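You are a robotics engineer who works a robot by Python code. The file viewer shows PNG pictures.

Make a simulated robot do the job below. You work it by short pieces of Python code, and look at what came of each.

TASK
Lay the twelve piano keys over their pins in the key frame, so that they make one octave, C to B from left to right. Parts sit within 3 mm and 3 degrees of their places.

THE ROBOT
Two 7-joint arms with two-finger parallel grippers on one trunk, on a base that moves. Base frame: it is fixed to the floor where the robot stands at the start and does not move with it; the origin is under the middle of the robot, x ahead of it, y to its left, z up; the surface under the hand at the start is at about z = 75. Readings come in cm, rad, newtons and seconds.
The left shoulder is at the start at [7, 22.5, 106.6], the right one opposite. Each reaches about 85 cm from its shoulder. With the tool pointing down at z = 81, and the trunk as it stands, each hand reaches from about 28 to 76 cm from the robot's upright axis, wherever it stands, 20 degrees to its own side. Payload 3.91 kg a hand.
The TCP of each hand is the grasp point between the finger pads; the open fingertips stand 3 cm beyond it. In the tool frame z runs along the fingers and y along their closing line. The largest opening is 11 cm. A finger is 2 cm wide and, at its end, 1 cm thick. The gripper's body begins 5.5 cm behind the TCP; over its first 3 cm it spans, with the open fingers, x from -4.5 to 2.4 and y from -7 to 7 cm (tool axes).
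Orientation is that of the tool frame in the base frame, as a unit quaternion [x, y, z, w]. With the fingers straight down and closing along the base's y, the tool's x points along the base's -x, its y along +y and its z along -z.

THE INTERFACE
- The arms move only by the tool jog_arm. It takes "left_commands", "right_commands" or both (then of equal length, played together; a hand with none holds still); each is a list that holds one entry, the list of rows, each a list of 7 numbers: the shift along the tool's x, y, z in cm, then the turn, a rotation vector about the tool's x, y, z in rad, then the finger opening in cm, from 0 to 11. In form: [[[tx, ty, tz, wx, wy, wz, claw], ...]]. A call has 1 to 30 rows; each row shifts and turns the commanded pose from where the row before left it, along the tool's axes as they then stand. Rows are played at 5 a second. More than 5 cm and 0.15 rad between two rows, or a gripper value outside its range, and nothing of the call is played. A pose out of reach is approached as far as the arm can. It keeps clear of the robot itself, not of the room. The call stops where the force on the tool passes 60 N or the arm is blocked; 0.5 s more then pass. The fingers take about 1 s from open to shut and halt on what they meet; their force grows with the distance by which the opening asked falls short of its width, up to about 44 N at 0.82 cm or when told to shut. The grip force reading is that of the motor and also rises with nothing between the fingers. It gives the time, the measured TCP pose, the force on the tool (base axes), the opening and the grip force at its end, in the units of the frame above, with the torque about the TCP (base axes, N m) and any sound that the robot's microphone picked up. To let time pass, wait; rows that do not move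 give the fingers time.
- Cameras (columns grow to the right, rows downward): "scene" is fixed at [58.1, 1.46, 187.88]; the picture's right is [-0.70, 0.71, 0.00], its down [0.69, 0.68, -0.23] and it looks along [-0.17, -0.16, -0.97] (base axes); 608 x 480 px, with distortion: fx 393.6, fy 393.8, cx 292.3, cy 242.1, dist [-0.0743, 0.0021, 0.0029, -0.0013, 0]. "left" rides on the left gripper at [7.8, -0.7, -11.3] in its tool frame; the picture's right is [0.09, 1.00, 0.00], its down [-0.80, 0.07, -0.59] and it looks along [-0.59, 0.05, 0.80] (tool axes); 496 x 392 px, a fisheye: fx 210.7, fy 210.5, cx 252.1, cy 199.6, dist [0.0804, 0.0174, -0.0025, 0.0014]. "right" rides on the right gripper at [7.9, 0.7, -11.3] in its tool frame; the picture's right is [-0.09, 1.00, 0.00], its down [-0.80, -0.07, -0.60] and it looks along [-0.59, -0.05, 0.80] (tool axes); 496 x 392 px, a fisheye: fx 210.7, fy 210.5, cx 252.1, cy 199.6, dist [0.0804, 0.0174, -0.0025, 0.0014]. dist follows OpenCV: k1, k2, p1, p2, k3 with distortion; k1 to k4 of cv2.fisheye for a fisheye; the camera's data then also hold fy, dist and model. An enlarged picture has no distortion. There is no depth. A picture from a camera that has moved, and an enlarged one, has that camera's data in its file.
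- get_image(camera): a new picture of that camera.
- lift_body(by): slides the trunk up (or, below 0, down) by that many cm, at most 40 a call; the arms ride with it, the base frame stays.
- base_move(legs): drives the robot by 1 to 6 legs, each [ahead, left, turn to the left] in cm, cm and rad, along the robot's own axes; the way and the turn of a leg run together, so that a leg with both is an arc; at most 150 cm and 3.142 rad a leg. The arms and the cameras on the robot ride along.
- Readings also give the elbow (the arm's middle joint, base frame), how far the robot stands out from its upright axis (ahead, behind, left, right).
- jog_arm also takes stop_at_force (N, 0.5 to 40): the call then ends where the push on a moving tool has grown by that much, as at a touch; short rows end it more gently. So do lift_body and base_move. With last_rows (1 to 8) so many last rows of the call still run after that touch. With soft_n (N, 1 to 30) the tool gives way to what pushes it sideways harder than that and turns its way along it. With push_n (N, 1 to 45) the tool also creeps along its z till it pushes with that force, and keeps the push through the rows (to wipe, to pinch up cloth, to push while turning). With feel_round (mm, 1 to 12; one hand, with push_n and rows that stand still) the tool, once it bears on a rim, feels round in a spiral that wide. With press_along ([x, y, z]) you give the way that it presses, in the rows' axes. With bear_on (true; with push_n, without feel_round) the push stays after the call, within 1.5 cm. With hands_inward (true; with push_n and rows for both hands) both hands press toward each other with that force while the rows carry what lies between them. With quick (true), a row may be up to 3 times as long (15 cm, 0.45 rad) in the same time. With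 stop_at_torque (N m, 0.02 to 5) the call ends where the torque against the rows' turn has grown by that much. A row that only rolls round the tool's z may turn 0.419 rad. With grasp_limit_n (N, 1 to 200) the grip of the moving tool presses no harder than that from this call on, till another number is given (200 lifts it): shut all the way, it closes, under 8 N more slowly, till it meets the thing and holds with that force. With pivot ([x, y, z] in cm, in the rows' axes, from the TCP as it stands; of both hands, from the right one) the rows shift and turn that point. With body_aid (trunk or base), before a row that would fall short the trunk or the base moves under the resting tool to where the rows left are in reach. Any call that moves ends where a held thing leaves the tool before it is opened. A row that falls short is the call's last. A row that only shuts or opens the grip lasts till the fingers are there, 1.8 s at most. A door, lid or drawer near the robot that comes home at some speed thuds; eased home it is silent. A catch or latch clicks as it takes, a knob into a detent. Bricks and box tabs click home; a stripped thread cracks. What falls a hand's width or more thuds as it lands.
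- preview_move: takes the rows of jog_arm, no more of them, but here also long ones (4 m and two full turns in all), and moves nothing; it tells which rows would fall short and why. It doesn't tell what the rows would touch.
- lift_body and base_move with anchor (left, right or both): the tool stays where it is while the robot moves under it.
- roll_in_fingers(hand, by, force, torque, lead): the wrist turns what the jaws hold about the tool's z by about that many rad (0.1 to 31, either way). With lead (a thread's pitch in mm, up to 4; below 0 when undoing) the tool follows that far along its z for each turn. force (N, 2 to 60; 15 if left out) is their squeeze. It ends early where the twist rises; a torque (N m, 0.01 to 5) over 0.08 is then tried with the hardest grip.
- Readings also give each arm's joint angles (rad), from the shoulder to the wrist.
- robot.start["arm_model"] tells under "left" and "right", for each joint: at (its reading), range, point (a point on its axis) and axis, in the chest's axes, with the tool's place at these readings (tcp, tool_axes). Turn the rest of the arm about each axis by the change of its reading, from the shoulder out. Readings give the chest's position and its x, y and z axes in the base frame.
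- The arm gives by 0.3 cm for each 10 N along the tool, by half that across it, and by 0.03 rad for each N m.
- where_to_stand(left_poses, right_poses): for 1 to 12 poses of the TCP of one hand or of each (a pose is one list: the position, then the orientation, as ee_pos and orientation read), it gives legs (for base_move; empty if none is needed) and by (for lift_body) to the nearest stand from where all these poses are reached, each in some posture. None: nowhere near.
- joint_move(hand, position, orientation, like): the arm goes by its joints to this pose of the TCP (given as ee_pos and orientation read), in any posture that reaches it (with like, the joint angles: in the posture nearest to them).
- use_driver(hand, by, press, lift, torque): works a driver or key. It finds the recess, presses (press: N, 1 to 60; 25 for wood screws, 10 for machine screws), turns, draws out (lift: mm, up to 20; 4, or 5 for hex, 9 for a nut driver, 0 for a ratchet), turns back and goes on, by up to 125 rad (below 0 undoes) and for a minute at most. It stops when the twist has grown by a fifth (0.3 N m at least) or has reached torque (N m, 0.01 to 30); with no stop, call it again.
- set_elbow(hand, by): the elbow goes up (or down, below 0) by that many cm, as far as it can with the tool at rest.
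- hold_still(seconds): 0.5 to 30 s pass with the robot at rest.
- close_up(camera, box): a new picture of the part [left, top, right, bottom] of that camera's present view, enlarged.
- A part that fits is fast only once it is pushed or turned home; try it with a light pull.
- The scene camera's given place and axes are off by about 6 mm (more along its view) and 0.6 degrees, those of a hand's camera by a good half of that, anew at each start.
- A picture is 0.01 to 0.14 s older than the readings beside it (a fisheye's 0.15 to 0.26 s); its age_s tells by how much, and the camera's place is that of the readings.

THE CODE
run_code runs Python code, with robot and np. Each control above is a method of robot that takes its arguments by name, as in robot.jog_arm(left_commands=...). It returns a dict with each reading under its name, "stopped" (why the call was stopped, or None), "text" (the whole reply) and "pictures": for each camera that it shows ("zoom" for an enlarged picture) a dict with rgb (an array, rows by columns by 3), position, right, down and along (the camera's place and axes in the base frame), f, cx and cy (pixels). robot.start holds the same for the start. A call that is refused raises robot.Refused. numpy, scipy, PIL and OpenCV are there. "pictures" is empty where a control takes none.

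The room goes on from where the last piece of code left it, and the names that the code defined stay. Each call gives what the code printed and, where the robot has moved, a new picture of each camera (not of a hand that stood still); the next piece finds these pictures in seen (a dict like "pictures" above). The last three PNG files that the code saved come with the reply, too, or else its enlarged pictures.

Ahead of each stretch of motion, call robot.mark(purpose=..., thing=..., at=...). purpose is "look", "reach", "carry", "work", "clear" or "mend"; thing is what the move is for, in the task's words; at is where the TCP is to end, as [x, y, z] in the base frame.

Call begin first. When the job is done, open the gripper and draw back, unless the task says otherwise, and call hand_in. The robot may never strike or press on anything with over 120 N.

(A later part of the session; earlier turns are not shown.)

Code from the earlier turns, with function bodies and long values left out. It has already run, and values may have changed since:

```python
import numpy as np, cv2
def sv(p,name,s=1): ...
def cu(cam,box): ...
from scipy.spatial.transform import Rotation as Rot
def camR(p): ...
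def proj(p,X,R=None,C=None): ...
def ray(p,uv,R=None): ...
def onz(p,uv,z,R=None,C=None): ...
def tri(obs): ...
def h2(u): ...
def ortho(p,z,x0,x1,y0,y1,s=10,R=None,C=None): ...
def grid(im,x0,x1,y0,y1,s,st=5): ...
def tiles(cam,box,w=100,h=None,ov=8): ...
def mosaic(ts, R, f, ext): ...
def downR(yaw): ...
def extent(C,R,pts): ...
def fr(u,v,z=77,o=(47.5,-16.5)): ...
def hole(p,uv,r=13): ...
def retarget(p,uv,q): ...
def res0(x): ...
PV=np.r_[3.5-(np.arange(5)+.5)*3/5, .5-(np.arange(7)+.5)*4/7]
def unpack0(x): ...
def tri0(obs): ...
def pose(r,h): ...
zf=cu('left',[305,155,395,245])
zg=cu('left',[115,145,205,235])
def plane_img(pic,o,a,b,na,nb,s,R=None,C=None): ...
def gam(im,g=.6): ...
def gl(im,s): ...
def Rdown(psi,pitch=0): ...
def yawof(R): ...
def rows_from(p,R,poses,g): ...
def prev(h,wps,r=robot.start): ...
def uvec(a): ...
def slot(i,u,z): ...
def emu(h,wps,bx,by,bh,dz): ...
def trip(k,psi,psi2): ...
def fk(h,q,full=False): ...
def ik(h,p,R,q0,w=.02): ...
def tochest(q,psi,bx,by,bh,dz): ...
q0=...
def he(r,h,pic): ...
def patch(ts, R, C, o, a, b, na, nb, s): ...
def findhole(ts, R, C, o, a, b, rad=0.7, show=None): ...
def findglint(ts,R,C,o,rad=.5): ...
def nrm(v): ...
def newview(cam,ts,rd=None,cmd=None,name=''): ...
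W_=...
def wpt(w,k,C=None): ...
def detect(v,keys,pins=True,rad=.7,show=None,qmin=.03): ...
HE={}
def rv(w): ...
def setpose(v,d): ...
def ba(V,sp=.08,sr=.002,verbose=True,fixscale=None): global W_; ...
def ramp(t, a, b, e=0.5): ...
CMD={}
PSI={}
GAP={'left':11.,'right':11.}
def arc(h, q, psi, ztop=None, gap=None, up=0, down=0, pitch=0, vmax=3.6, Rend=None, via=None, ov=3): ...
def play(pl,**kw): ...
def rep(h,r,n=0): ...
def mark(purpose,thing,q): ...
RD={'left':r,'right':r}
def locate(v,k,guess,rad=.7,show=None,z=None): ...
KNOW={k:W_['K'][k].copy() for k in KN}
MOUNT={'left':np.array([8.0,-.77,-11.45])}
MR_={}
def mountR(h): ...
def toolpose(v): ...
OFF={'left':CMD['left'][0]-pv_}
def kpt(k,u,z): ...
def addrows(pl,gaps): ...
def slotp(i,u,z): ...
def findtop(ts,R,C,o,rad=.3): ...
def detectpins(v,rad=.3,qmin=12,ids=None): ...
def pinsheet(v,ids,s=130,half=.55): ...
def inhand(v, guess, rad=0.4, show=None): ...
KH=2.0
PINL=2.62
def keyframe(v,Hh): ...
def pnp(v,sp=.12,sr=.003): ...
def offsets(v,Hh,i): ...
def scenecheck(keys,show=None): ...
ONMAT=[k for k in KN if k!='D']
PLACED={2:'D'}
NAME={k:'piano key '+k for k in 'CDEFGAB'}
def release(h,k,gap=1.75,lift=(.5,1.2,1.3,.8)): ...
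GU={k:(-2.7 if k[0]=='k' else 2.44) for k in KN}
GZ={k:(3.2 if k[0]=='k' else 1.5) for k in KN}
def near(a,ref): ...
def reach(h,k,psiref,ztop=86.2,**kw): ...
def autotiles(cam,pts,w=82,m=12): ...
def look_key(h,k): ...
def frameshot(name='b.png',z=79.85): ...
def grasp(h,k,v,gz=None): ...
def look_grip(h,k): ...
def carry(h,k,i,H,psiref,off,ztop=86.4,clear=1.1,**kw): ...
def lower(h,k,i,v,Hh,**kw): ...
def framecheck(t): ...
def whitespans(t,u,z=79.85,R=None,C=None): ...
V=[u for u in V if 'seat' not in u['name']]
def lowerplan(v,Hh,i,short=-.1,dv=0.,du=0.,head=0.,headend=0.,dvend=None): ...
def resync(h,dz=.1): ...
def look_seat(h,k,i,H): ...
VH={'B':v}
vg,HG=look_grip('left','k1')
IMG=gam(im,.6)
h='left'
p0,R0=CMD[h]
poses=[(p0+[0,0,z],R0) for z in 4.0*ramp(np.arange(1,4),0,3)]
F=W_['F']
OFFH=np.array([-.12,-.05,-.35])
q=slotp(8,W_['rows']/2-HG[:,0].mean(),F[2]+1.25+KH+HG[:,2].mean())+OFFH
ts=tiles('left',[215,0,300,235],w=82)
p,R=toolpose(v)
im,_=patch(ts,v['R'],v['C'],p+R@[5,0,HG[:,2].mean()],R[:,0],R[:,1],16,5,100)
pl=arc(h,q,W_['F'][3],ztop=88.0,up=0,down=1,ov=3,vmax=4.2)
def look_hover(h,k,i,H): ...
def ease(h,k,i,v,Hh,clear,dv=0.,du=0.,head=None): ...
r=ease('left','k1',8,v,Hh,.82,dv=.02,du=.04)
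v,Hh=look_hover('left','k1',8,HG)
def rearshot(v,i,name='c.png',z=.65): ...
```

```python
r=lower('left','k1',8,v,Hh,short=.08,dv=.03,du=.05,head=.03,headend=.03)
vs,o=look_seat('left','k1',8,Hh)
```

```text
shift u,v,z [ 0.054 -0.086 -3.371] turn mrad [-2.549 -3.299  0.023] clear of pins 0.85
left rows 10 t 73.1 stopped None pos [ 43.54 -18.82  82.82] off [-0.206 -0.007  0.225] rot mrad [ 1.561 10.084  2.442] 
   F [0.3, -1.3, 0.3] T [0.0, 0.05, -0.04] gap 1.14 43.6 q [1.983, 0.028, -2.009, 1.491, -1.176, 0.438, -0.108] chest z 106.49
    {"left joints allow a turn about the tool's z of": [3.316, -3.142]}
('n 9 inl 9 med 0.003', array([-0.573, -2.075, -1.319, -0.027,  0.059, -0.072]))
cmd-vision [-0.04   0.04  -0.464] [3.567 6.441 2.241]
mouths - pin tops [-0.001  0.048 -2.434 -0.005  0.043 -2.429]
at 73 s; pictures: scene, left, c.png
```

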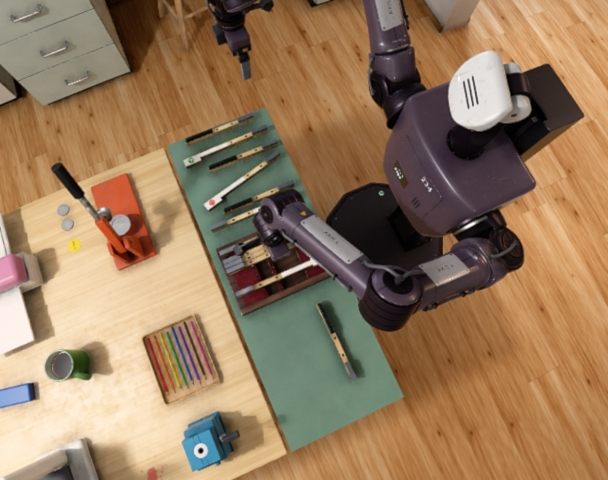

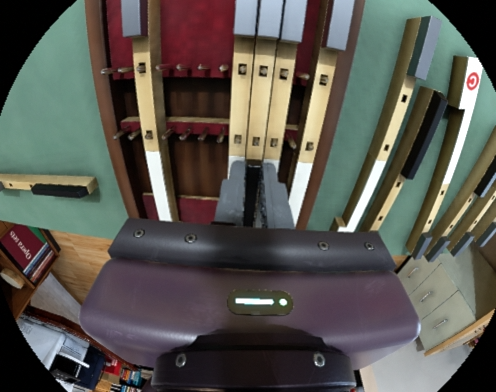

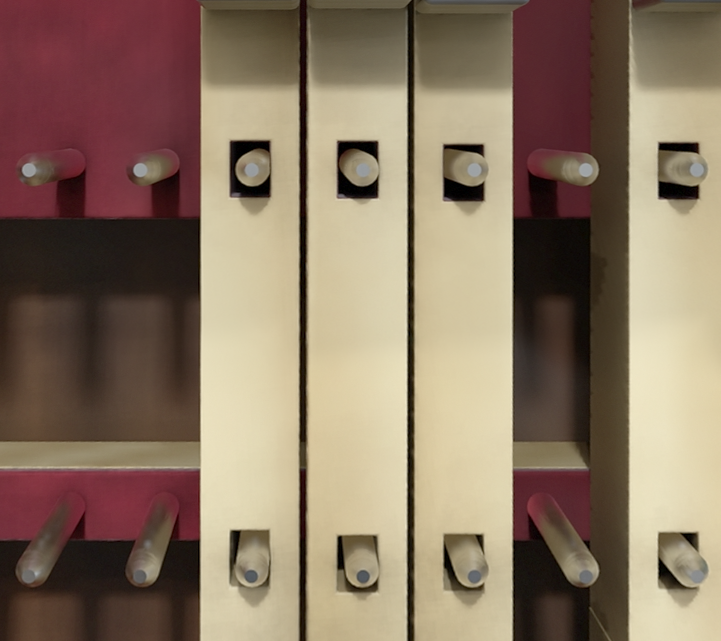

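```python
PLACED[8]='k1'
OFF['left']=np.array([.15,-.12,-.3])
r=release('left','k1',gap=1.9,lift=(.6,1.1,.8))
r=reach('left','k2',70)
v=look_key('left','k2'); t=frameshot(); framecheck(t)
```

```text
left rows 4 t 74.6 stopped None pos [ 43.45 -18.84  85.14] off [-0.296 -0.027  0.045] rot mrad [1.197 8.117 2.443] 
   F [1.0, 0.2, 0.3] T [-0.04, -0.01, 0.0] gap 1.92 0.1 q [2.025, 0.037, -1.981, 1.494, -1.213, 0.478, -0.119] chest z 106.49
    {"left joints allow a turn about the tool's z of": [3.316, -3.142]}
left rows 13 t 77.6 stopped None pos [48.59  8.05 82.69] off [-0.039  0.019  0.212] rot mrad [-3.282 -2.287  1.779] 
   F [0.5, 0.1, -0.4] T [0.03, 0.0, 0.0] gap 2.73 0.1 q [2.133, 0.892, -2.166, 2.046, -1.285, 0.237, 1.098] chest z 106.51
    {"left joints allow a turn about the tool's z of": [4.189, -1.92]}
[('k2', 0), ('k2', 1)]
('n 2 inl 2 med 0.004', array([-0.019,  0.187, -0.911, -0.036,  0.013, -0.052]))
{('k2', 0): 0.003, ('k2', 1): 0.004}
cmd-vision [ 0.045 -0.196 -0.436] [-1.073 -3.121  2.65 ]
grasp point in tool axes [-0.099 -0.075  2.736]
frame shift u,v [ 0.002 -0.007] 14
at 78 s; pictures: scene, left, b.png
```

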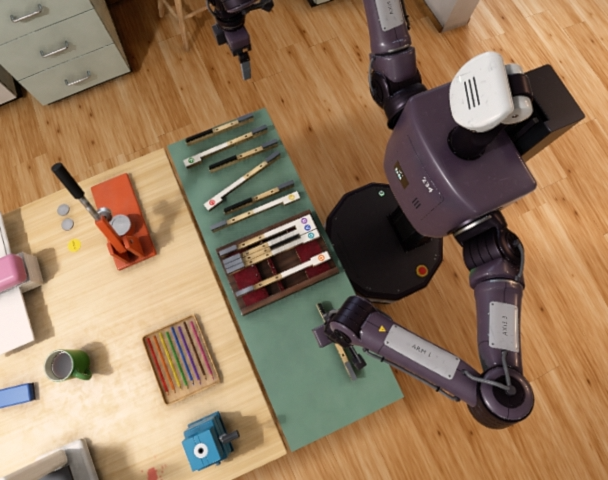

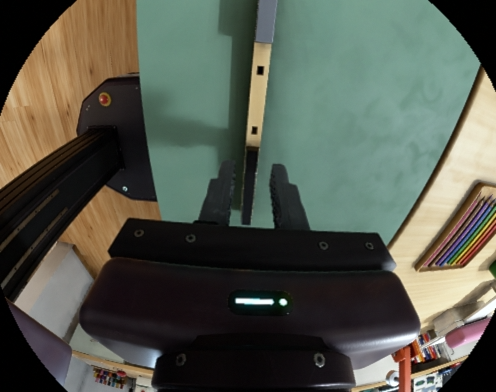

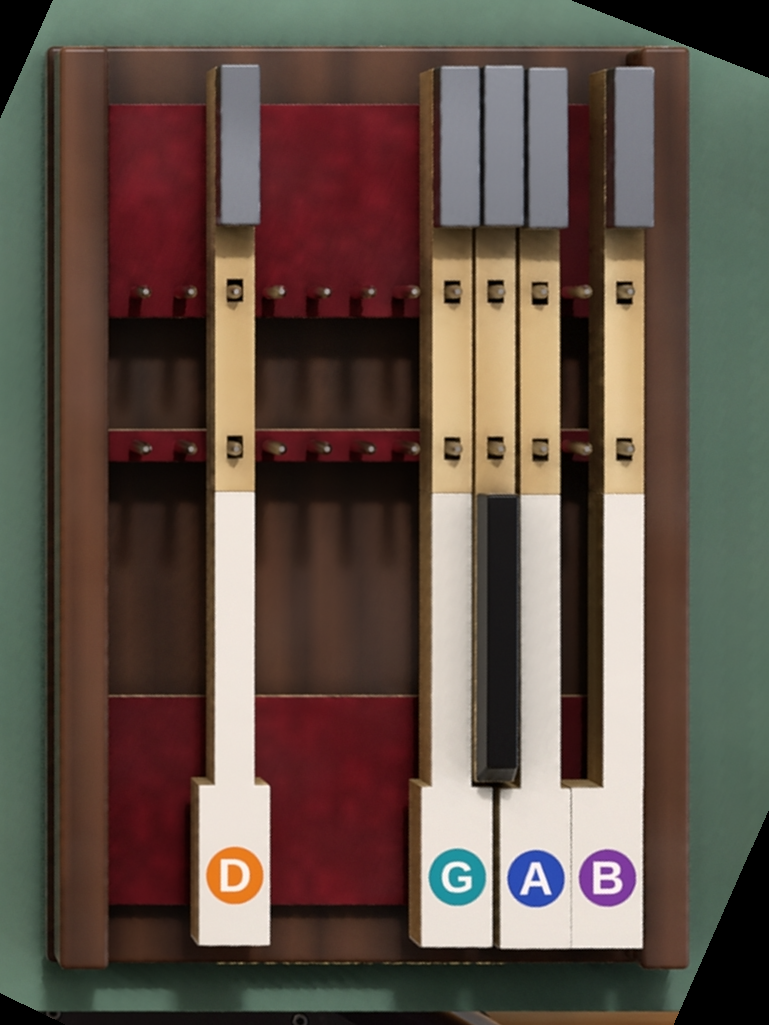

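```python
ZT=W_['F'][2]-.5
print('pins v',PV*W_['W'])
for u in (-2,-6,-10,-11,-15.1): print(u,whitespans(t,u,z=ZT))
F=W_['F']; ims=[]
for u in (10,2.45,-10.5):
    im,_=patch(t,V[0]['R'],V[0]['C'],slotp(9,u,ZT+(1.2 if u>8 else 0)),uvec(F[3]-np.pi/2),-uvec(F[3]),8,6,75); im=gam(im,.7).copy()
    for i in range(7,12): im[::10,int(round((4-(PV[i]-PV[9])*W_['W'])*75))]=(255,0,0)
    ims.append(im)
sv(np.hstack(ims),'a.png')
```

```text
pins v [ 7.518  6.109  4.699  3.289  1.88   0.503 -0.839 -2.182 -3.524 -4.867 -6.209 -7.552]
-2 [(5.29, 4.05), (-1.49, -2.7), (-4.28, -5.48), (-6.86, -8.11)]
-6 [(5.29, 4.07), (-1.48, -2.7), (-4.29, -5.48), (-6.86, -8.09)]
-10 [(5.3, 4.07), (-1.47, -2.7), (-4.29, -5.49), (-6.84, -8.09)]
-11 [(5.79, 3.58), (-1.15, -3.36), (-3.62, -8.07)]
-15.1 [(5.79, 3.58), (-1.15, -3.37), (-3.62, -8.07)]
at 78 s; pictures: a.png
```

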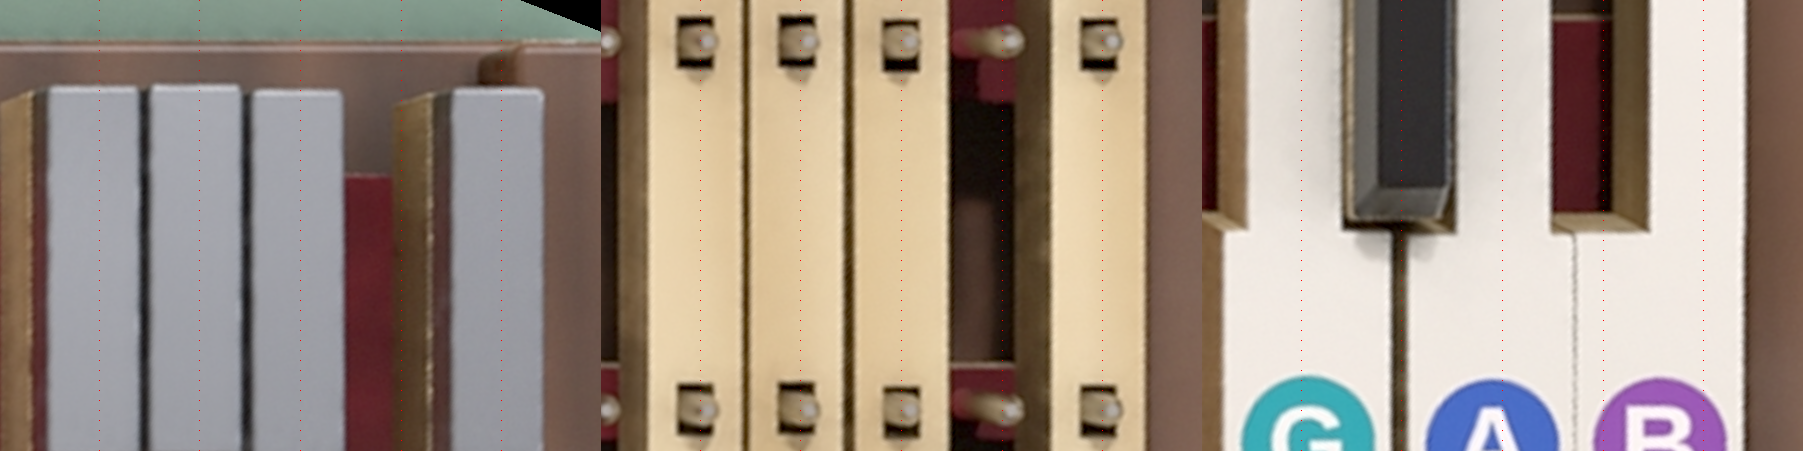

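```python
for k in GZ:
    if k[0]=='k': GZ[k]=3.3
def carry(h,k,i,H,psiref,off,ztop=86.6,clear=1.1,dv=0,**kw):
    F=W_['F']; q=slotp(i,W_['rows']/2-H[:,0].mean(),F[2]+clear+KH+H[:,2].mean())+off+uvec(F[3]+np.pi/2)*dv
    pl=arc(h,q+[0,0,.2],near(F[3],np.radians(psiref)),ztop=ztop+H[:,2].mean()-1.5,up=2,down=1,ov=2,vmax=4.2,**kw)
    pl['rows'].append([0,0,.2,0,0,0,float(GAP[h])]); pl['end']=(q,pl['end'][1])
    mark('carry',NAME[k],q); r=play(pl); ONMAT.remove(k); return r
r=grasp('left','k2',v); assert 1.0<r['left_finger_gap']<1.3
vg,HG=look_grip('left','k2'); assert np.abs(HG-[[2.55,0,3.3],[7.45,0,3.3]]).max()<.3
r=carry('left','k2',10,HG,-21,np.array([-.05,.08,-.38]),clear=1.15,dv=.04)
v,Hh=look_hover('left','k2',10,HG); rearshot(v,10)
```

```text
left rows 5 t 79.4 stopped None pos [48.25  7.96 80.02] off [-0.274  0.004  0.178] rot mrad [ 1.107 -0.417 -2.779] 
   F [0.1, -0.8, 0.0] T [0.03, 0.0, 0.03] gap 1.06 44.1 q [2.068, 0.883, -2.182, 2.04, -1.241, 0.178, 1.112] chest z 106.51
    {"left joints allow a turn about the tool's z of": [4.189, -1.92]}
[]
('n 2 inl 2 med 0.005', array([-0.099,  0.359,  1.782,  0.145,  0.031, -0.041]))
cmd-vision [ 0.048 -0.168 -0.392] [ 0.751 -2.078 -0.895]
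scale 1.0005555405315252 [array([0.707, 0.509]), array([0.71 , 0.508])]
holes in hand [2.577 0.012 3.263 7.473 0.019 3.26 ]
left rows 17 t 83.1 stopped None pos [ 42.51 -21.35  86.5 ] off [-0.233 -0.087  0.115] rot mrad [ 2.331  1.604 -1.362] 
   F [0.0, 0.6, -0.4] T [0.02, -0.01, -0.03] gap 1.06 44.3 q [2.145, -0.082, -2.096, 1.456, -1.059, 0.625, -0.016] chest z 106.57
    {"left joints allow a turn about the tool's z of": [2.094, -3.142]}
('n 10 inl 10 med 0.003', array([-0.694,  0.319,  0.473, -0.086,  0.05 , -0.124]))
cmd-vision [-0.106 -0.018 -0.525] [ 2.705  2.429 -2.718]
   hole [ 2.586 -0.005  3.263] 0.21 [0.703 0.506]
   hole [ 7.487 -0.015  3.26 ] 0.32 [0.708 0.51 ]
slip [ 0.008 -0.018 -0.     0.014 -0.035 -0.   ]
mouths - pin tops [0.04  0.178 1.3   0.045 0.201 1.314]
at 83 s; pictures: scene, left, a.png, c.png
```

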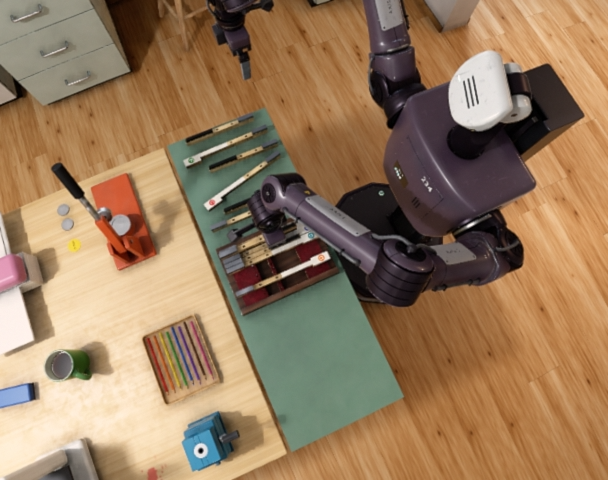

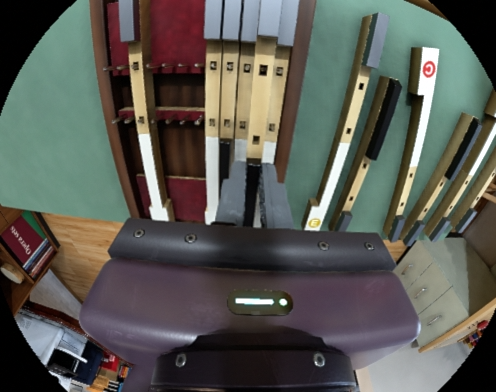

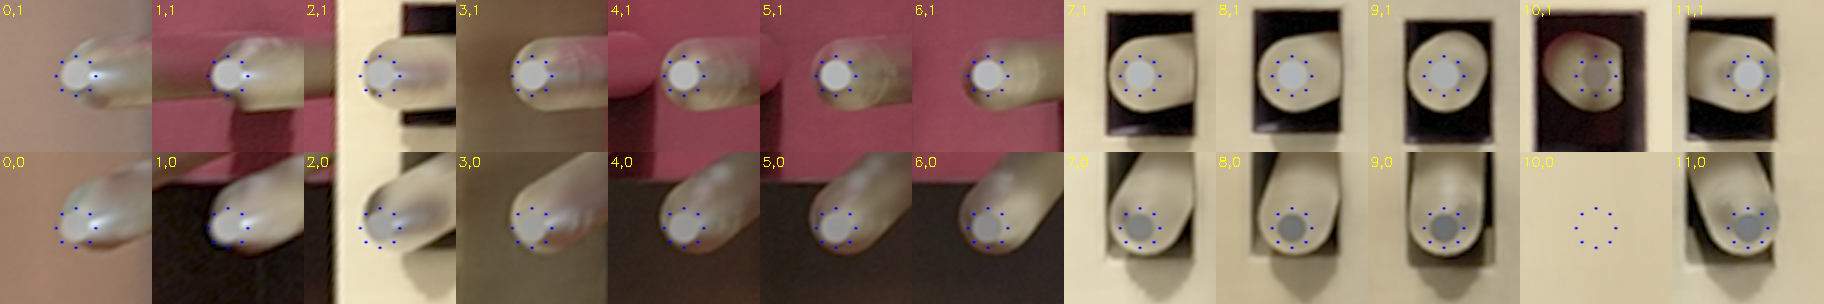

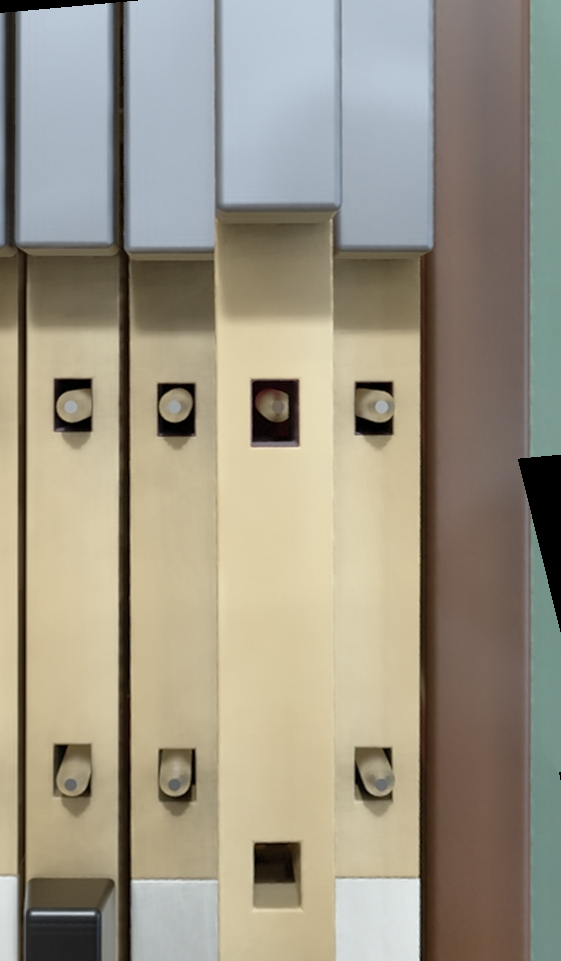

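```python
r=ease('left','k2',10,v,Hh,.85,dv=.05,du=.05)
v,Hh=look_hover('left','k2',10,HG); rearshot(v,10)
```

```text
shift [-0.015 -0.103 -0.442] turn [-2.707 -2.944  4.709]
left rows 2 t 84.0 stopped None pos [ 42.56 -21.37  86.16] off [-0.168 -0.004  0.217] rot mrad [-3.912  0.107  3.765] 
   F [-0.1, 0.0, -0.6] T [0.05, 0.01, 0.02] gap 1.06 44.6 q [2.133, -0.08, -2.1, 1.454, -1.051, 0.621, -0.023] chest z 106.57
    {"left joints allow a turn about the tool's z of": [2.094, -3.142]}
('n 10 inl 10 med 0.002', array([ 0.364, -0.166, -1.044,  0.041,  0.072, -0.021]))
cmd-vision [-0.081 -0.009 -0.403] [-1.404 -1.453  0.94 ]
   hole [ 2.584 -0.005  3.263] 0.22 [0.702 0.508]
   hole [ 7.486 -0.02   3.26 ] 0.29 [0.709 0.514]
slip [ 0.007 -0.017 -0.     0.012 -0.04  -0.   ]
mouths - pin tops [ 0.005  0.002  0.718  0.011 -0.011  0.699]
at 84 s; pictures: scene, left, a.png, c.png
```

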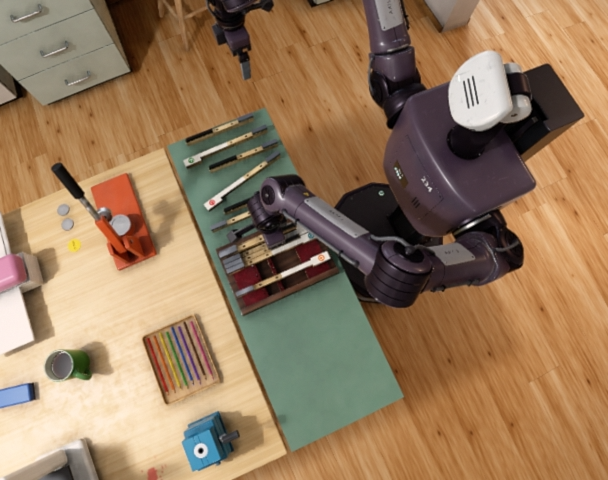

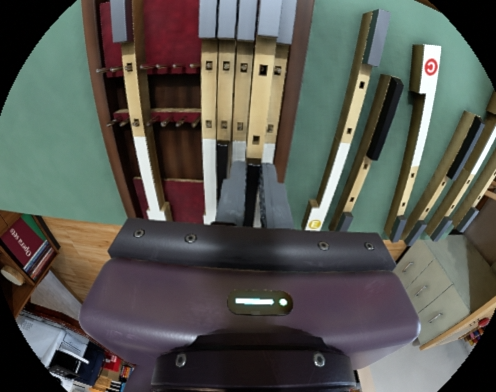

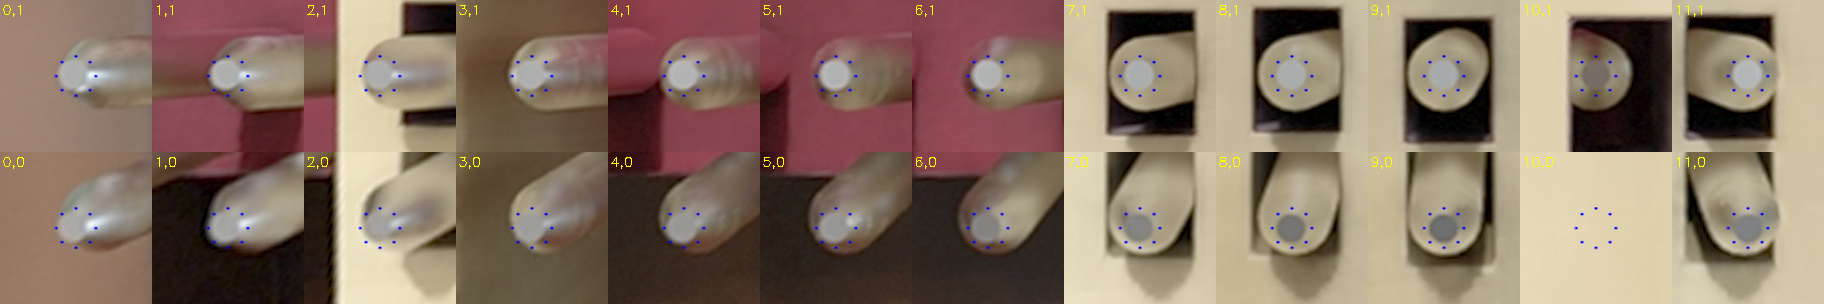

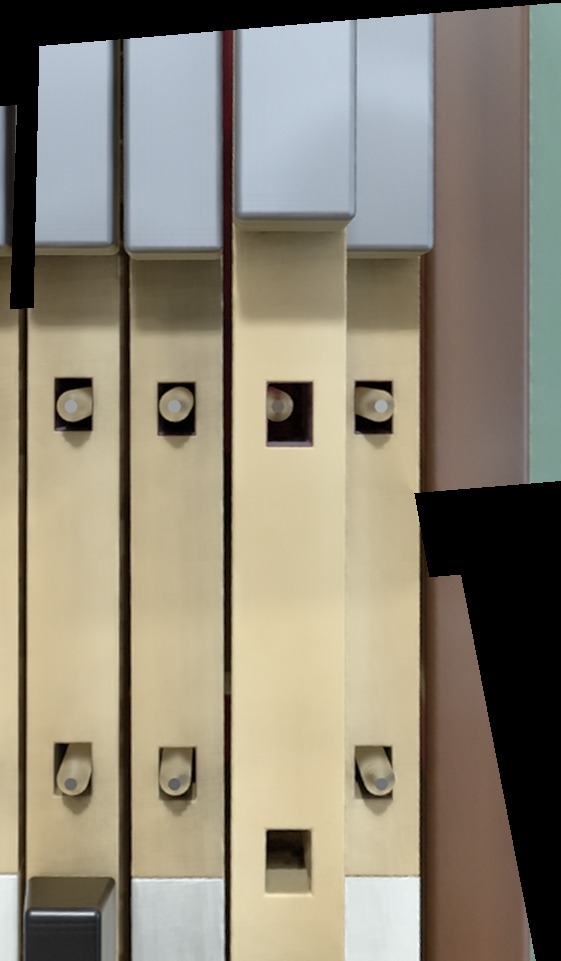

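```python
def lowerplan(v,Hh,i,short=.1,dv=0.,du=0.,head=0.,headend=None,dvend=None,gain=.6):
    h=v['cam']; p,R,K,mid=keyframe(v,Hh); F=W_['F']; dvend=dv if dvend is None else dvend; headend=head if headend is None else headend
    def aim(hd,dv):
        dR=Rot.from_matrix(R.T@Rdown(F[3]-(hd-dv)/17.95)@K.T).as_rotvec()*[gain,gain,1]
        pt=slotp(i,W_['rows']/2+du,F[2]-PINL+short)+uvec(F[3]+np.pi/2)*dv-R@rv(dR)@mid
        return pt-p,dR
    dp,dR=aim(head,dv); dp2,dR2=aim(headend,dvend); clear=(p+R@mid)[2]-F[2]
    print('shift u,v,z',np.array([dp@uvec(F[3]),dp@uvec(F[3]+np.pi/2),dp[2]]),'turn mrad',dR*1e3,'clear of pins',round(clear,2))
    assert np.linalg.norm(dp[:2])<.6
    D=-dp[2]; zs=[]; z=0
    while z<D-1e-6:
        st=.32 if z<clear+.7 else .48
        if not zs: st=.2
        if D-z<.6: st=min(st,.3)
        z=min(D,z+st)
        if D-z<.08: z=D
        zs.append(z)
    p0,R0=CMD[h]; poses=[]
    for z in zs:
        s=min(1,z/max(.2,clear-.4)); e=np.clip((z-clear-1.3)/max(.3,D-clear-1.6),0,1)
        poses.append((p0+np.r_[(dp*s+(dp2-dp)*e)[:2],-z],R0@rv(dR*s+(dR2-dR)*e)))
    return dict(h=h,rows=rows_from(p0,R0,poses,GAP[h]),end=poses[-1],psi=PSI[h]-dR2[2],gap=GAP[h])
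r=lower('left','k2',10,v,Hh,short=.2,dv=.03,du=.04,head=.055)
vs,o=look_seat('left','k2',10,Hh)
```

```text
shift u,v,z [ 0.02   0.016 -3.14 ] turn mrad [ 2.471  2.324 -1.154] clear of pins 0.71
left rows 9 t 86.1 stopped None pos [ 42.62 -21.37  83.05] off [-0.133 -0.012  0.247] rot mrad [-4.422 -2.581  4.914] 
   F [0.3, -1.1, -1.2] T [0.02, 0.04, -0.02] gap 1.06 43.2 q [2.072, -0.089, -2.122, 1.452, -1.021, 0.56, -0.01] chest z 106.57
    {"left joints allow a turn about the tool's z of": [1.92, -3.142]}
('n 10 inl 10 med 0.004', array([-1.104,  0.45 , -0.721,  0.135, -0.073, -0.15 ]))
cmd-vision [-0.118  0.013 -0.403] [-3.382 -2.776  1.977]
mouths - pin tops [ 0.072  0.013 -2.419  0.078  0.001 -2.433]
at 86 s; pictures: scene, left, c.png
```

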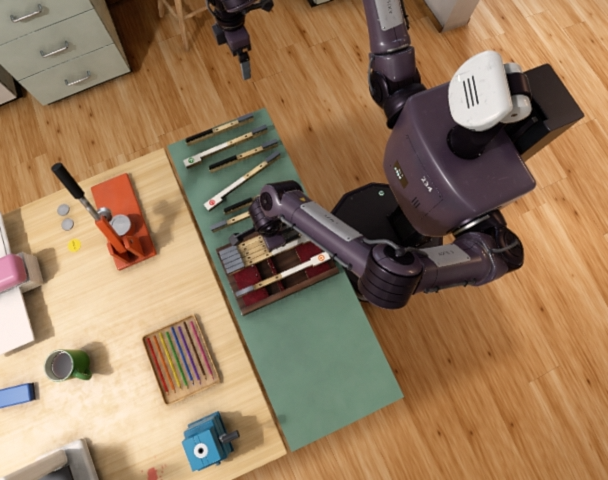

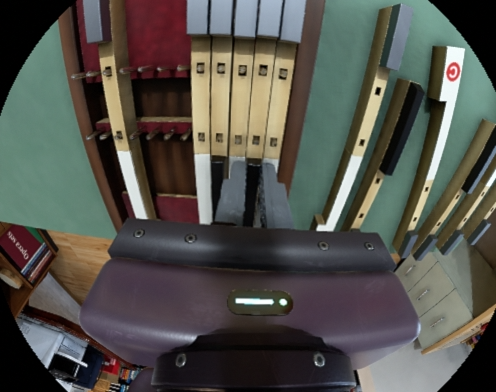

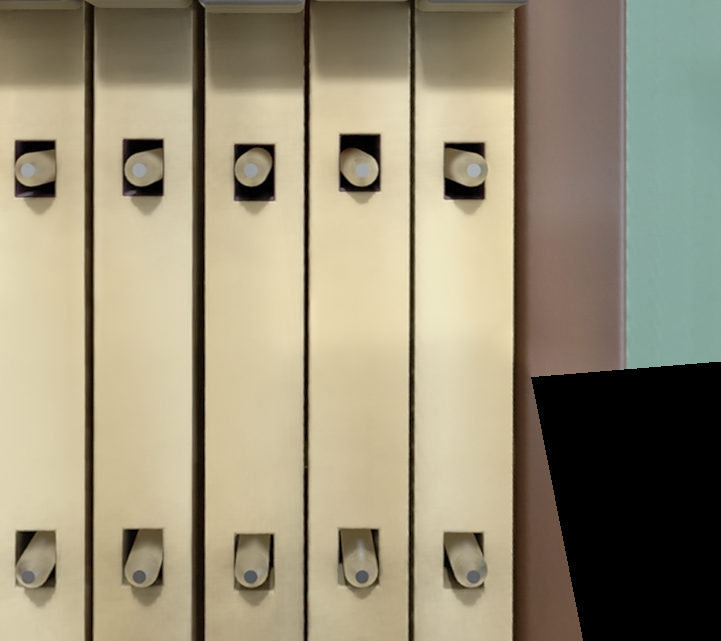

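```python
PLACED[10]='k2'
h='left'; p0,R0=CMD[h]; F=W_['F']
q=np.r_[F[:2],95]+uvec(F[3])*-6+uvec(F[3]+np.pi/2)*38
GAP[h]=1.65
pl=arc(h,q,PSI[h],ztop=95,up=2,ov=5,vmax=4.6)
pl['rows']=[[0,0,0,0,0,0,1.65]]+pl['rows']; print(np.array(pl['rows'])[:6])
assert -np.array(pl['rows'])[:3,2].sum()>1.8
mark('clear',NAME['k2'],q); r=play(pl)
t=frameshot(); framecheck(t); scenecheck(ONMAT)
for u in (-2,-10,-11,-15.1): print(u,whitespans(t,u,z=ZT))
CP=np.array(r['chest position']); CA=np.array(r['chest axes']).T
q0=np.array(r['right_joint angles']); print(CP+CA@fk('right',q0)[0],r['right_ee_pos'])
for z in (90,94):
    tg=kpt('F',2.44,z); Rt=Rdown(KNOW['F'][2])
    qq,e=ik('right',CA.T@(tg-CP),CA.T@Rt,[2.1,1.0,-2.14,1.8,-1.27,.2,2.0]); print(z,tg,qq,e)
    for s in np.linspace(0,1,9):
        p,R,pts=fk('right',q0+(qq-q0)*s,True); print('  ',CP+CA@p,CA@R[:,2],CP+CA@pts[3])
```

```text
[[ 0.     0.     0.     0.     0.     0.     1.65 ]
 [-0.     0.    -0.604 -0.     0.    -0.     1.65 ]
 [-0.001  0.    -1.692  0.     0.     0.     1.65 ]
 [-0.051 -0.62  -2.445  0.     0.    -0.     1.65 ]
 [-0.147 -1.811 -2.714  0.     0.    -0.     1.65 ]
 [-0.231 -2.861 -2.446  0.     0.    -0.     1.65 ]]
Traceback (most recent call last):
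  File "code49", line 9, in <module>
    mark('clear',NAME['k2'],q); r=play(pl)
                                  ~~~~^^^^
  File "code14", line 28, in play
    if 'every row' not in pv: raise RuntimeError(pv)
                              ^^^^^^^^^^^^^^^^^^^^^^
RuntimeError: left hand would fall short: row 16, 17 (row 16: joint 3, 5 at its end (1 is at the shoulder); short by 0.8 cm and 0.0 rad; another posture of the arm reaches the last pose; with body_aid the robot looks for a place from which the rows are in reach)
at 86 s; pictures: scene
```

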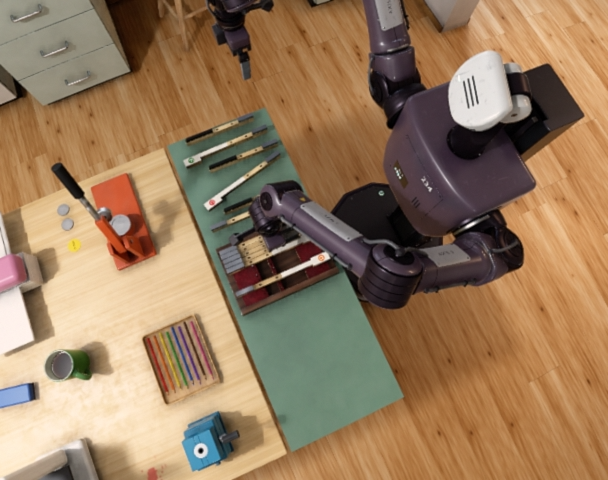

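```python
q=np.r_[F[:2],90]+uvec(F[3])*-6+uvec(F[3]+np.pi/2)*37
pl=arc(h,q,PSI[h],ztop=90,up=2,ov=3,vmax=4.6)
pl['rows']=[[0,0,0,0,0,0,1.65]]+pl['rows']; print(np.array(pl['rows'])[:6])
assert -np.array(pl['rows'])[:3,2].sum()>1.8
mark('clear',NAME['k2'],q); r=play(pl)
t=frameshot(); framecheck(t); scenecheck(ONMAT)
for u in (-2,-10,-11,-15.1): print(u,whitespans(t,u,z=ZT))
CP=np.array(r['chest position']); CA=np.array(r['chest axes']).T
q0=np.array(r['right_joint angles']); print(CP+CA@fk('right',q0)[0],r['right_ee_pos'])
for z in (87,90):
    tg=kpt('F',2.44,z); Rt=Rdown(KNOW['F'][2])
    qq,e=ik('right',CA.T@(tg-CP),CA.T@Rt,[2.1,1.0,-2.14,1.8,-1.27,.2,2.0]); print(z,tg,qq,e)
    for s in np.linspace(0,1,9):
        p,R,pts=fk('right',q0+(qq-q0)*s,True); print('  ',CP+CA@p,CA@R[:,2],CP+CA@pts[3])
```

```text
[[ 0.     0.     0.     0.     0.     0.     1.65 ]
 [-0.     0.    -0.687 -0.     0.    -0.     1.65 ]
 [-0.001  0.    -1.799  0.     0.     0.     1.65 ]
 [-0.051 -0.606 -2.224  0.     0.    -0.     1.65 ]
 [-0.146 -1.77  -1.8    0.     0.    -0.     1.65 ]
 [-0.23  -2.797 -0.688  0.     0.    -0.     1.65 ]]
left rows 17 t 90.5 stopped None pos [54.81 20.07 90.15] off [-0.218 -0.128  0.15 ] rot mrad [2.332 1.599 2.949] 
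   F [-0.8, 0.9, 0.0] T [0.04, -0.03, -0.01] gap 1.66 0.0 q [2.609, 1.012, -2.58, 1.866, -1.379, 0.436, -0.937] chest z 106.39
    {"left joints allow a turn about the tool's z of": [1.92, -3.84]}
frame shift u,v [ 0.001 -0.006] 12
E [([-0.01, -0.01], 0.14), ([-0.02, -0.0], 0.18)]
k3 [([-0.02, -0.01], 0.13), ([-0.02, -0.0], 0.15)]
C [([0.01, 0.0], 0.14), ([0.01, -0.0], 0.16)]
k4 [([0.0, 0.0], 0.12), ([0.01, -0.0], 0.15)]
F [([0.01, 0.0], 0.12), ([0.01, -0.0], 0.14)]
k5 [([0.01, -0.0], 0.12), ([0.01, -0.01], 0.15)]
-2 [(5.29, 4.05), (-1.45, -2.65), (-4.26, -5.41), (-6.95, -8.11)]
-10 [(5.3, 4.07), (-1.27, -2.48), (-4.19, -5.37), (-6.86, -8.07)]
-11 [(5.79, 3.58), (-0.93, -3.13), (-3.52, -5.71), (-5.85, -8.07)]
-15.1 [(5.79, 3.58), (-0.85, -3.06), (-3.47, -5.69), (-5.82, -8.05)]
[ 17.955 -56.474 103.919] [18.14, -56.67, 103.62]
87 [ 27.342 -51.317  87.   ] [ 2.398  1.15  -2.396  1.768 -1.466  0.293  2.05 ] 0.003332303545256246
   [ 17.955 -56.474 103.919] [ 0.001 -0.002 -1.   ] [ -7.395 -40.803 128.59 ]
   [ 11.882 -59.511 100.496] [ 0.119  0.076 -0.99 ] [-13.649 -42.18  124.299]
   [  9.603 -59.618  94.647] [ 0.216  0.185 -0.959] [-17.14  -43.828 118.631]
   [ 11.26  -57.556  88.748] [ 0.269  0.301 -0.915] [-17.613 -45.764 112.973]
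   [ 15.443 -54.237  84.511] [ 0.264  0.394 -0.88 ] [-15.448 -47.811 108.646]
   [ 20.238 -50.784  82.462] [ 0.207  0.429 -0.879] [-11.553 -49.649 106.614]
   [ 24.196 -48.483  82.31 ] [ 0.125  0.378 -0.917] [ -7.13  -50.883 107.289]
   [ 26.656 -48.481  83.75 ] [ 0.051  0.23  -0.972] [ -3.41  -51.131 110.479]
   [ 27.345 -51.316  86.997] [ 0.  0. -1.] [ -1.405 -50.103 115.459]
90 [ 27.342 -51.317  90.   ] [ 2.542  1.088 -2.509  1.765 -1.466  0.383  2.047] 0.0038481680721593825
   [ 17.955 -56.474 103.919] [ 0.001 -0.002 -1.   ] [ -7.395 -40.803 128.59 ]
   [ 11.811 -59.36  100.395] [ 0.135  0.092 -0.987] [-13.946 -42.234 124.025]
   [  9.935 -59.114  94.399] [ 0.244  0.218 -0.945] [-17.39  -43.983 118.   ]
   [ 12.271 -56.601  88.65 ] [ 0.299  0.348 -0.888] [-17.489 -46.05  112.155]
   [ 17.006 -52.854  84.921] [ 0.285  0.449 -0.847] [-14.79  -48.201 108.002]
   [ 21.946 -49.172  83.533] [ 0.215  0.481 -0.85 ] [-10.448 -50.03  106.561]
   [ 25.635 -47.024  83.994] [ 0.123  0.417 -0.901] [ -5.916 -51.065 108.134]
   [ 27.529 -47.624  86.019] [ 0.048  0.247 -0.968] [ -2.589 -50.879 112.286]
   [ 27.346 -51.316  89.997] [ 0.  0. -1.] [ -1.506 -49.187 117.977]
at 91 s; pictures: scene, left, b.png
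```

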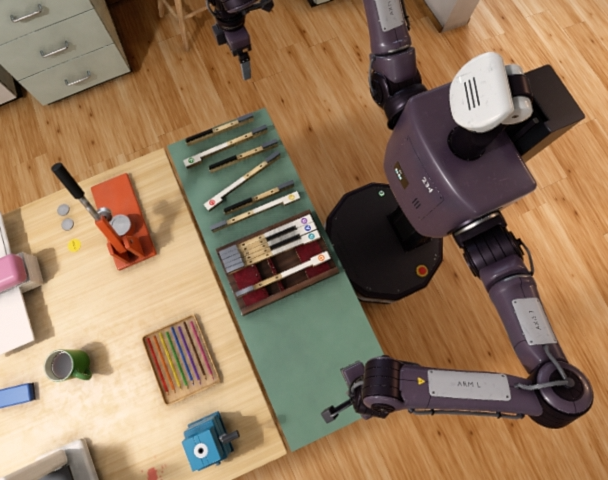

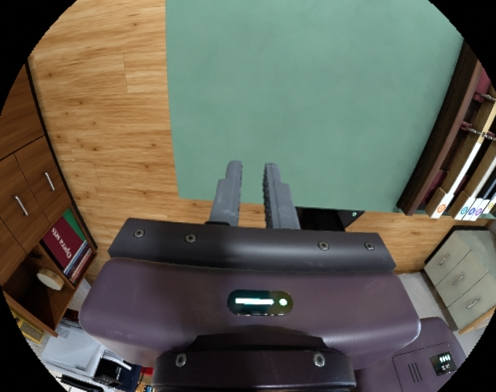

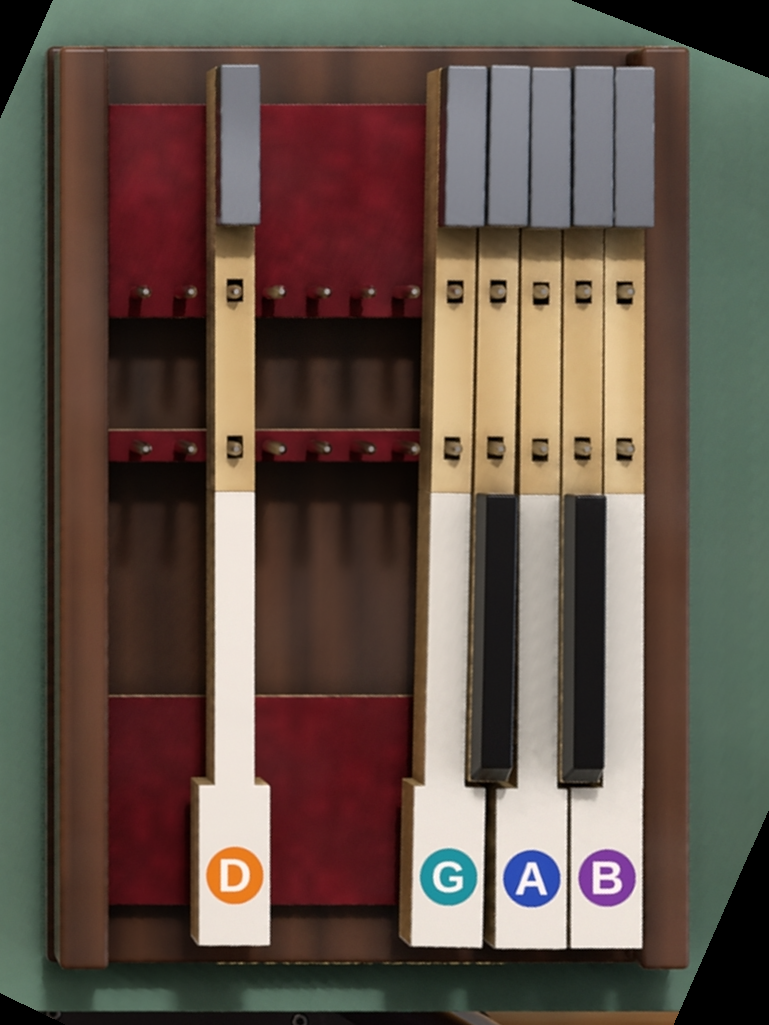

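```python
HP=np.array([[x,y,3] for x in(-1,1) for y in(-6.5,6.5)]+[[x,y,-5.5] for x in(-4.5,2.4) for y in(-7,7)]+[[10,0,-9]])
for dz in (0,6,10):
  for z in (88,91,94):
    tg=kpt('F',2.44,z); Rt=Rdown(KNOW['F'][2]); C2=CP+[0,0,dz]
    qq,e=ik('right',CA.T@(tg-C2),CA.T@Rt,[2.1,1.0,-2.14,1.8,-1.27,.2,2.0])
    lo=[];tz=[]
    for s in np.linspace(0,1,21):
        p,R,pts=fk('right',q0+(qq-q0)*s,True); X=C2+(p+HP@R.T)@CA.T; lo.append(X[:,2].min()); tz.append((C2+CA@p)[2])
    print(dz,z,qq,round(e,3),'lowest point %.1f lowest tcp %.1f'%(min(lo),min(tz)))
  for k,z in (('F',86.8),('k5',88.6),('k4',88.6),('C',86.8)):
    tg=kpt(k,GU[k],z); qq,e=ik('right',CA.T@(tg-C2),CA.T@Rdown(KNOW[k][2]),[2.1,1.0,-2.14,1.8,-1.27,.2,2.0]); print('    ',k,qq,round(e,3))
  for i,u,z in ((0,2.45,81),(0,2.45,86.8),(1,-2.55,88.6)):
    qq,e=ik('right',CA.T@(slotp(i,u,z)-C2),CA.T@Rdown(F[3]),[2.1,0,-2.14,1.2,-1.27,.5,0]); print('     slot',i,qq,round(e,3))
```

```text
0 88 [ 2.45   1.131 -2.437  1.768 -1.466  0.323  2.05 ] 0.004 lowest point 76.9 lowest tcp 82.6
0 91 [ 2.582  1.065 -2.54   1.761 -1.466  0.413  2.044] 0.004 lowest point 77.9 lowest tcp 83.9
0 94 [ 2.636  1.004 -2.566  1.736 -1.466  0.48   2.042] 0.987 lowest point 78.7 lowest tcp 84.9
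     F [ 2.387  1.154 -2.387  1.768 -1.466  0.287  2.05 ] 0.003
     k5 [ 2.255  0.923 -2.426  1.296 -1.414  0.454  1.808] 0.002
     k4 [ 2.34   0.924 -2.368  1.707 -1.371  0.412  2.213] 0.002
     C [ 2.319  0.95  -2.29   1.964 -1.341  0.349  2.224] 0.002
     slot 0 [ 1.909 -0.197 -2.133  1.095 -1.142  0.577 -0.252] 0.003
     slot 0 [ 2.065 -0.205 -2.169  1.129 -1.123  0.73  -0.221] 0.003
     slot 1 [ 2.171 -0.07  -2.084  1.433 -1.095  0.668 -0.067] 0.002
6 88 [ 2.142  1.213 -2.219  1.759 -1.43   0.169  2.046] 0.003 lowest point 80.4 lowest tcp 85.4
6 91 [ 2.282  1.186 -2.303  1.765 -1.465  0.234  2.048] 0.003 lowest point 81.8 lowest tcp 87.2
6 94 [ 2.45   1.131 -2.437  1.768 -1.466  0.323  2.05 ] 0.004 lowest point 82.9 lowest tcp 88.6
     F [ 2.084  1.22  -2.186  1.754 -1.414  0.146  2.043] 0.002
     k5 [ 2.057  0.991 -2.276  1.3   -1.362  0.328  1.823] 0.002
     k4 [ 2.126  0.984 -2.252  1.703 -1.328  0.269  2.217] 0.002
     C [ 2.09   0.991 -2.201  1.946 -1.298  0.191  2.215] 0.001
     slot 0 [ 1.736 -0.202 -2.096  1.011 -1.165  0.428 -0.316] 0.003
     slot 0 [ 1.904 -0.196 -2.132  1.093 -1.143  0.572 -0.253] 0.003
     slot 1 [ 2.012 -0.067 -2.073  1.418 -1.104  0.514 -0.08 ] 0.002
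10 88 [ 1.948  1.23  -2.108  1.738 -1.372  0.094  2.034] 0.002 lowest point 82.2 lowest tcp 86.7
10 91 [ 2.094  1.219 -2.191  1.755 -1.416  0.15   2.044] 0.002 lowest point 83.9 lowest tcp 88.8
10 94 [ 2.236  1.196 -2.275  1.764 -1.454  0.212  2.048] 0.003 lowest point 85.4 lowest tcp 90.6
     F [ 1.889  1.231 -2.075  1.728 -1.354  0.074  2.028] 0.002
     k5 [ 1.91   1.014 -2.176  1.282 -1.319  0.26   1.819] 0.002
     k4 [ 1.971  1.006 -2.17   1.681 -1.293  0.183  2.205] 0.001
     C [ 1.926  1.004 -2.132  1.913 -1.265  0.094  2.193] 0.001
     slot 0 [ 1.612 -0.214 -2.064  0.922 -1.181  0.329 -0.384] 0.004
     slot 0 [ 1.789 -0.199 -2.108  1.042 -1.158  0.472 -0.293] 0.003
     slot 1 [ 1.899 -0.068 -2.066  1.386 -1.114  0.415 -0.106] 0.002
at 91 s; pictures: none, as the robot has not moved
```

```python
tg=kpt('F',2.44,88.); Rt=Rdown(KNOW['F'][2])
mark('reach',NAME['F'],tg)
r=robot.lift_body(by=10); print(r['stopped'],r['chest position'],r['left_ee_pos'],r['right_ee_pos'])
CMD['left']=(CMD['left'][0]+[0,0,10],CMD['left'][1]); RD['left']=r
CP=np.array(r['chest position']); CA=np.array(r['chest axes']).T
qq,e=ik('right',CA.T@(tg-CP),CA.T@Rt,[2.1,1.0,-2.14,1.8,-1.27,.2,2.0]); print(qq,e)
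r=robot.joint_move(hand='right',position=tg.tolist(),orientation=Rot.from_matrix(Rt).as_quat().tolist(),like=qq.tolist())
CMD['right']=(tg,Rt); PSI['right']=KNOW['F'][2]; RD['right']=r; rep('right',r)
```

```text
None [0.74, 1.68, 116.52] [55.02, 20.24, 100.13] [18.19, -56.74, 113.7]
[ 1.942  1.234 -2.103  1.742 -1.372  0.09   2.035] 0.002132463090184408
right rows 0 t 97.1 stopped None pos [ 27.3  -51.22  87.94] off [-0.042  0.097 -0.06 ] rot mrad [-3.591  2.664  0.387] 
   F [-0.1, 0.7, -0.8] T [0.02, 0.02, 0.0] gap 11.01 0.0 q [1.962, 1.241, -2.115, 1.756, -1.377, 0.093, 2.04] chest z 116.45
at 97 s; pictures: scene, right, left
```

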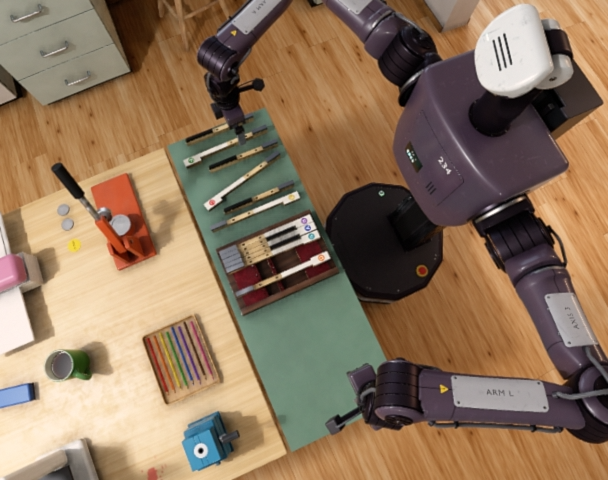

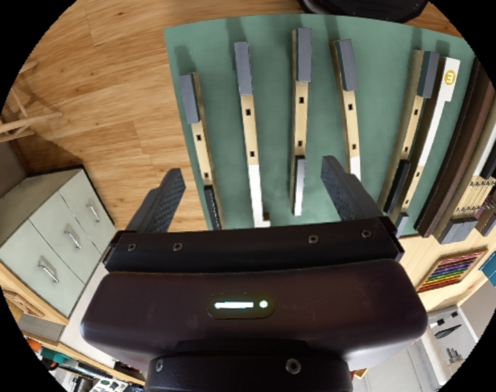

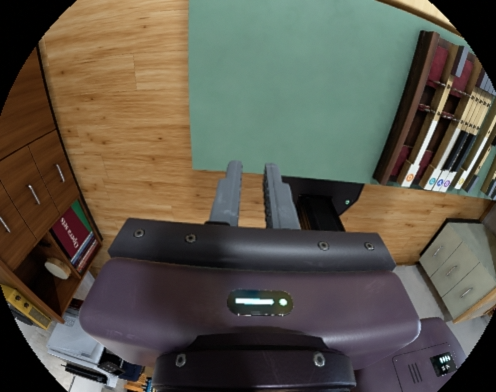

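```python
h='right'
ts=autotiles(h,[wpt(W_,(n,j)) for n in ONMAT for j in range(2)])
v=newview(h,ts,RD[h],CMD[h],'R2'); setpose(v,HE[h]); detect(v,ONMAT,pins=False); print(pnp(v)); detect(v,ONMAT,pins=False,rad=.4); print(pnp(v))
Vr=[u for u in V if u['cam']=='right']+[v]
dm=np.mean([u['d'] for u in Vr],0); HE['right']=HE['right']+dm
for u in Vr: u['d']=u['d']-dm
V.append(v); print(HE['right'])
MR_['right']=mountR('right')
MOUNT['right']=np.mean([u['rd'][1].T@(u['C']-u['rd'][0]) for u in Vr],0); print(MOUNT['right'])
rf=[cu('right',[300,145,390,235]),cu('right',[112,155,202,245])]
def fingers(ts,h,g=5.5):
    R,C=MR_[h],MOUNT[h]; X,Y,Z_=np.eye(3); out=[]
    for sg in (-1,1):
        a,_=patch(ts,R,C,np.array([.95,sg*g,2]),Y,Z_,3,4,130); b,_=patch(ts,R,C,np.array([0,sg*g,2]),X,Z_,4,4,130)
        a=gam(a,.55).copy(); b=gam(b,.55).copy()
        a[::6,195]=b[::6,130]=b[::6,390]=(255,0,0); a[390,::6]=(255,0,0); b[390,::6]=(255,0,0); out+=[a,b]
    return np.hstack(out)
sv(np.vstack([fingers([zf,zg],'left'),fingers(rf,'right')]),'a.png')
```

```text
('n 12 inl 12 med 0.003', array([-2.019, -0.405, -1.396,  0.014,  0.158,  0.094]))
('n 12 inl 12 med 0.002', array([-2.021, -0.382, -1.377,  0.013,  0.157,  0.095]))
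[-0.007 -0.002 -0.001  0.025  0.07  -0.134]
[  7.816   0.831 -11.464]
at 97 s; pictures: a.png
```

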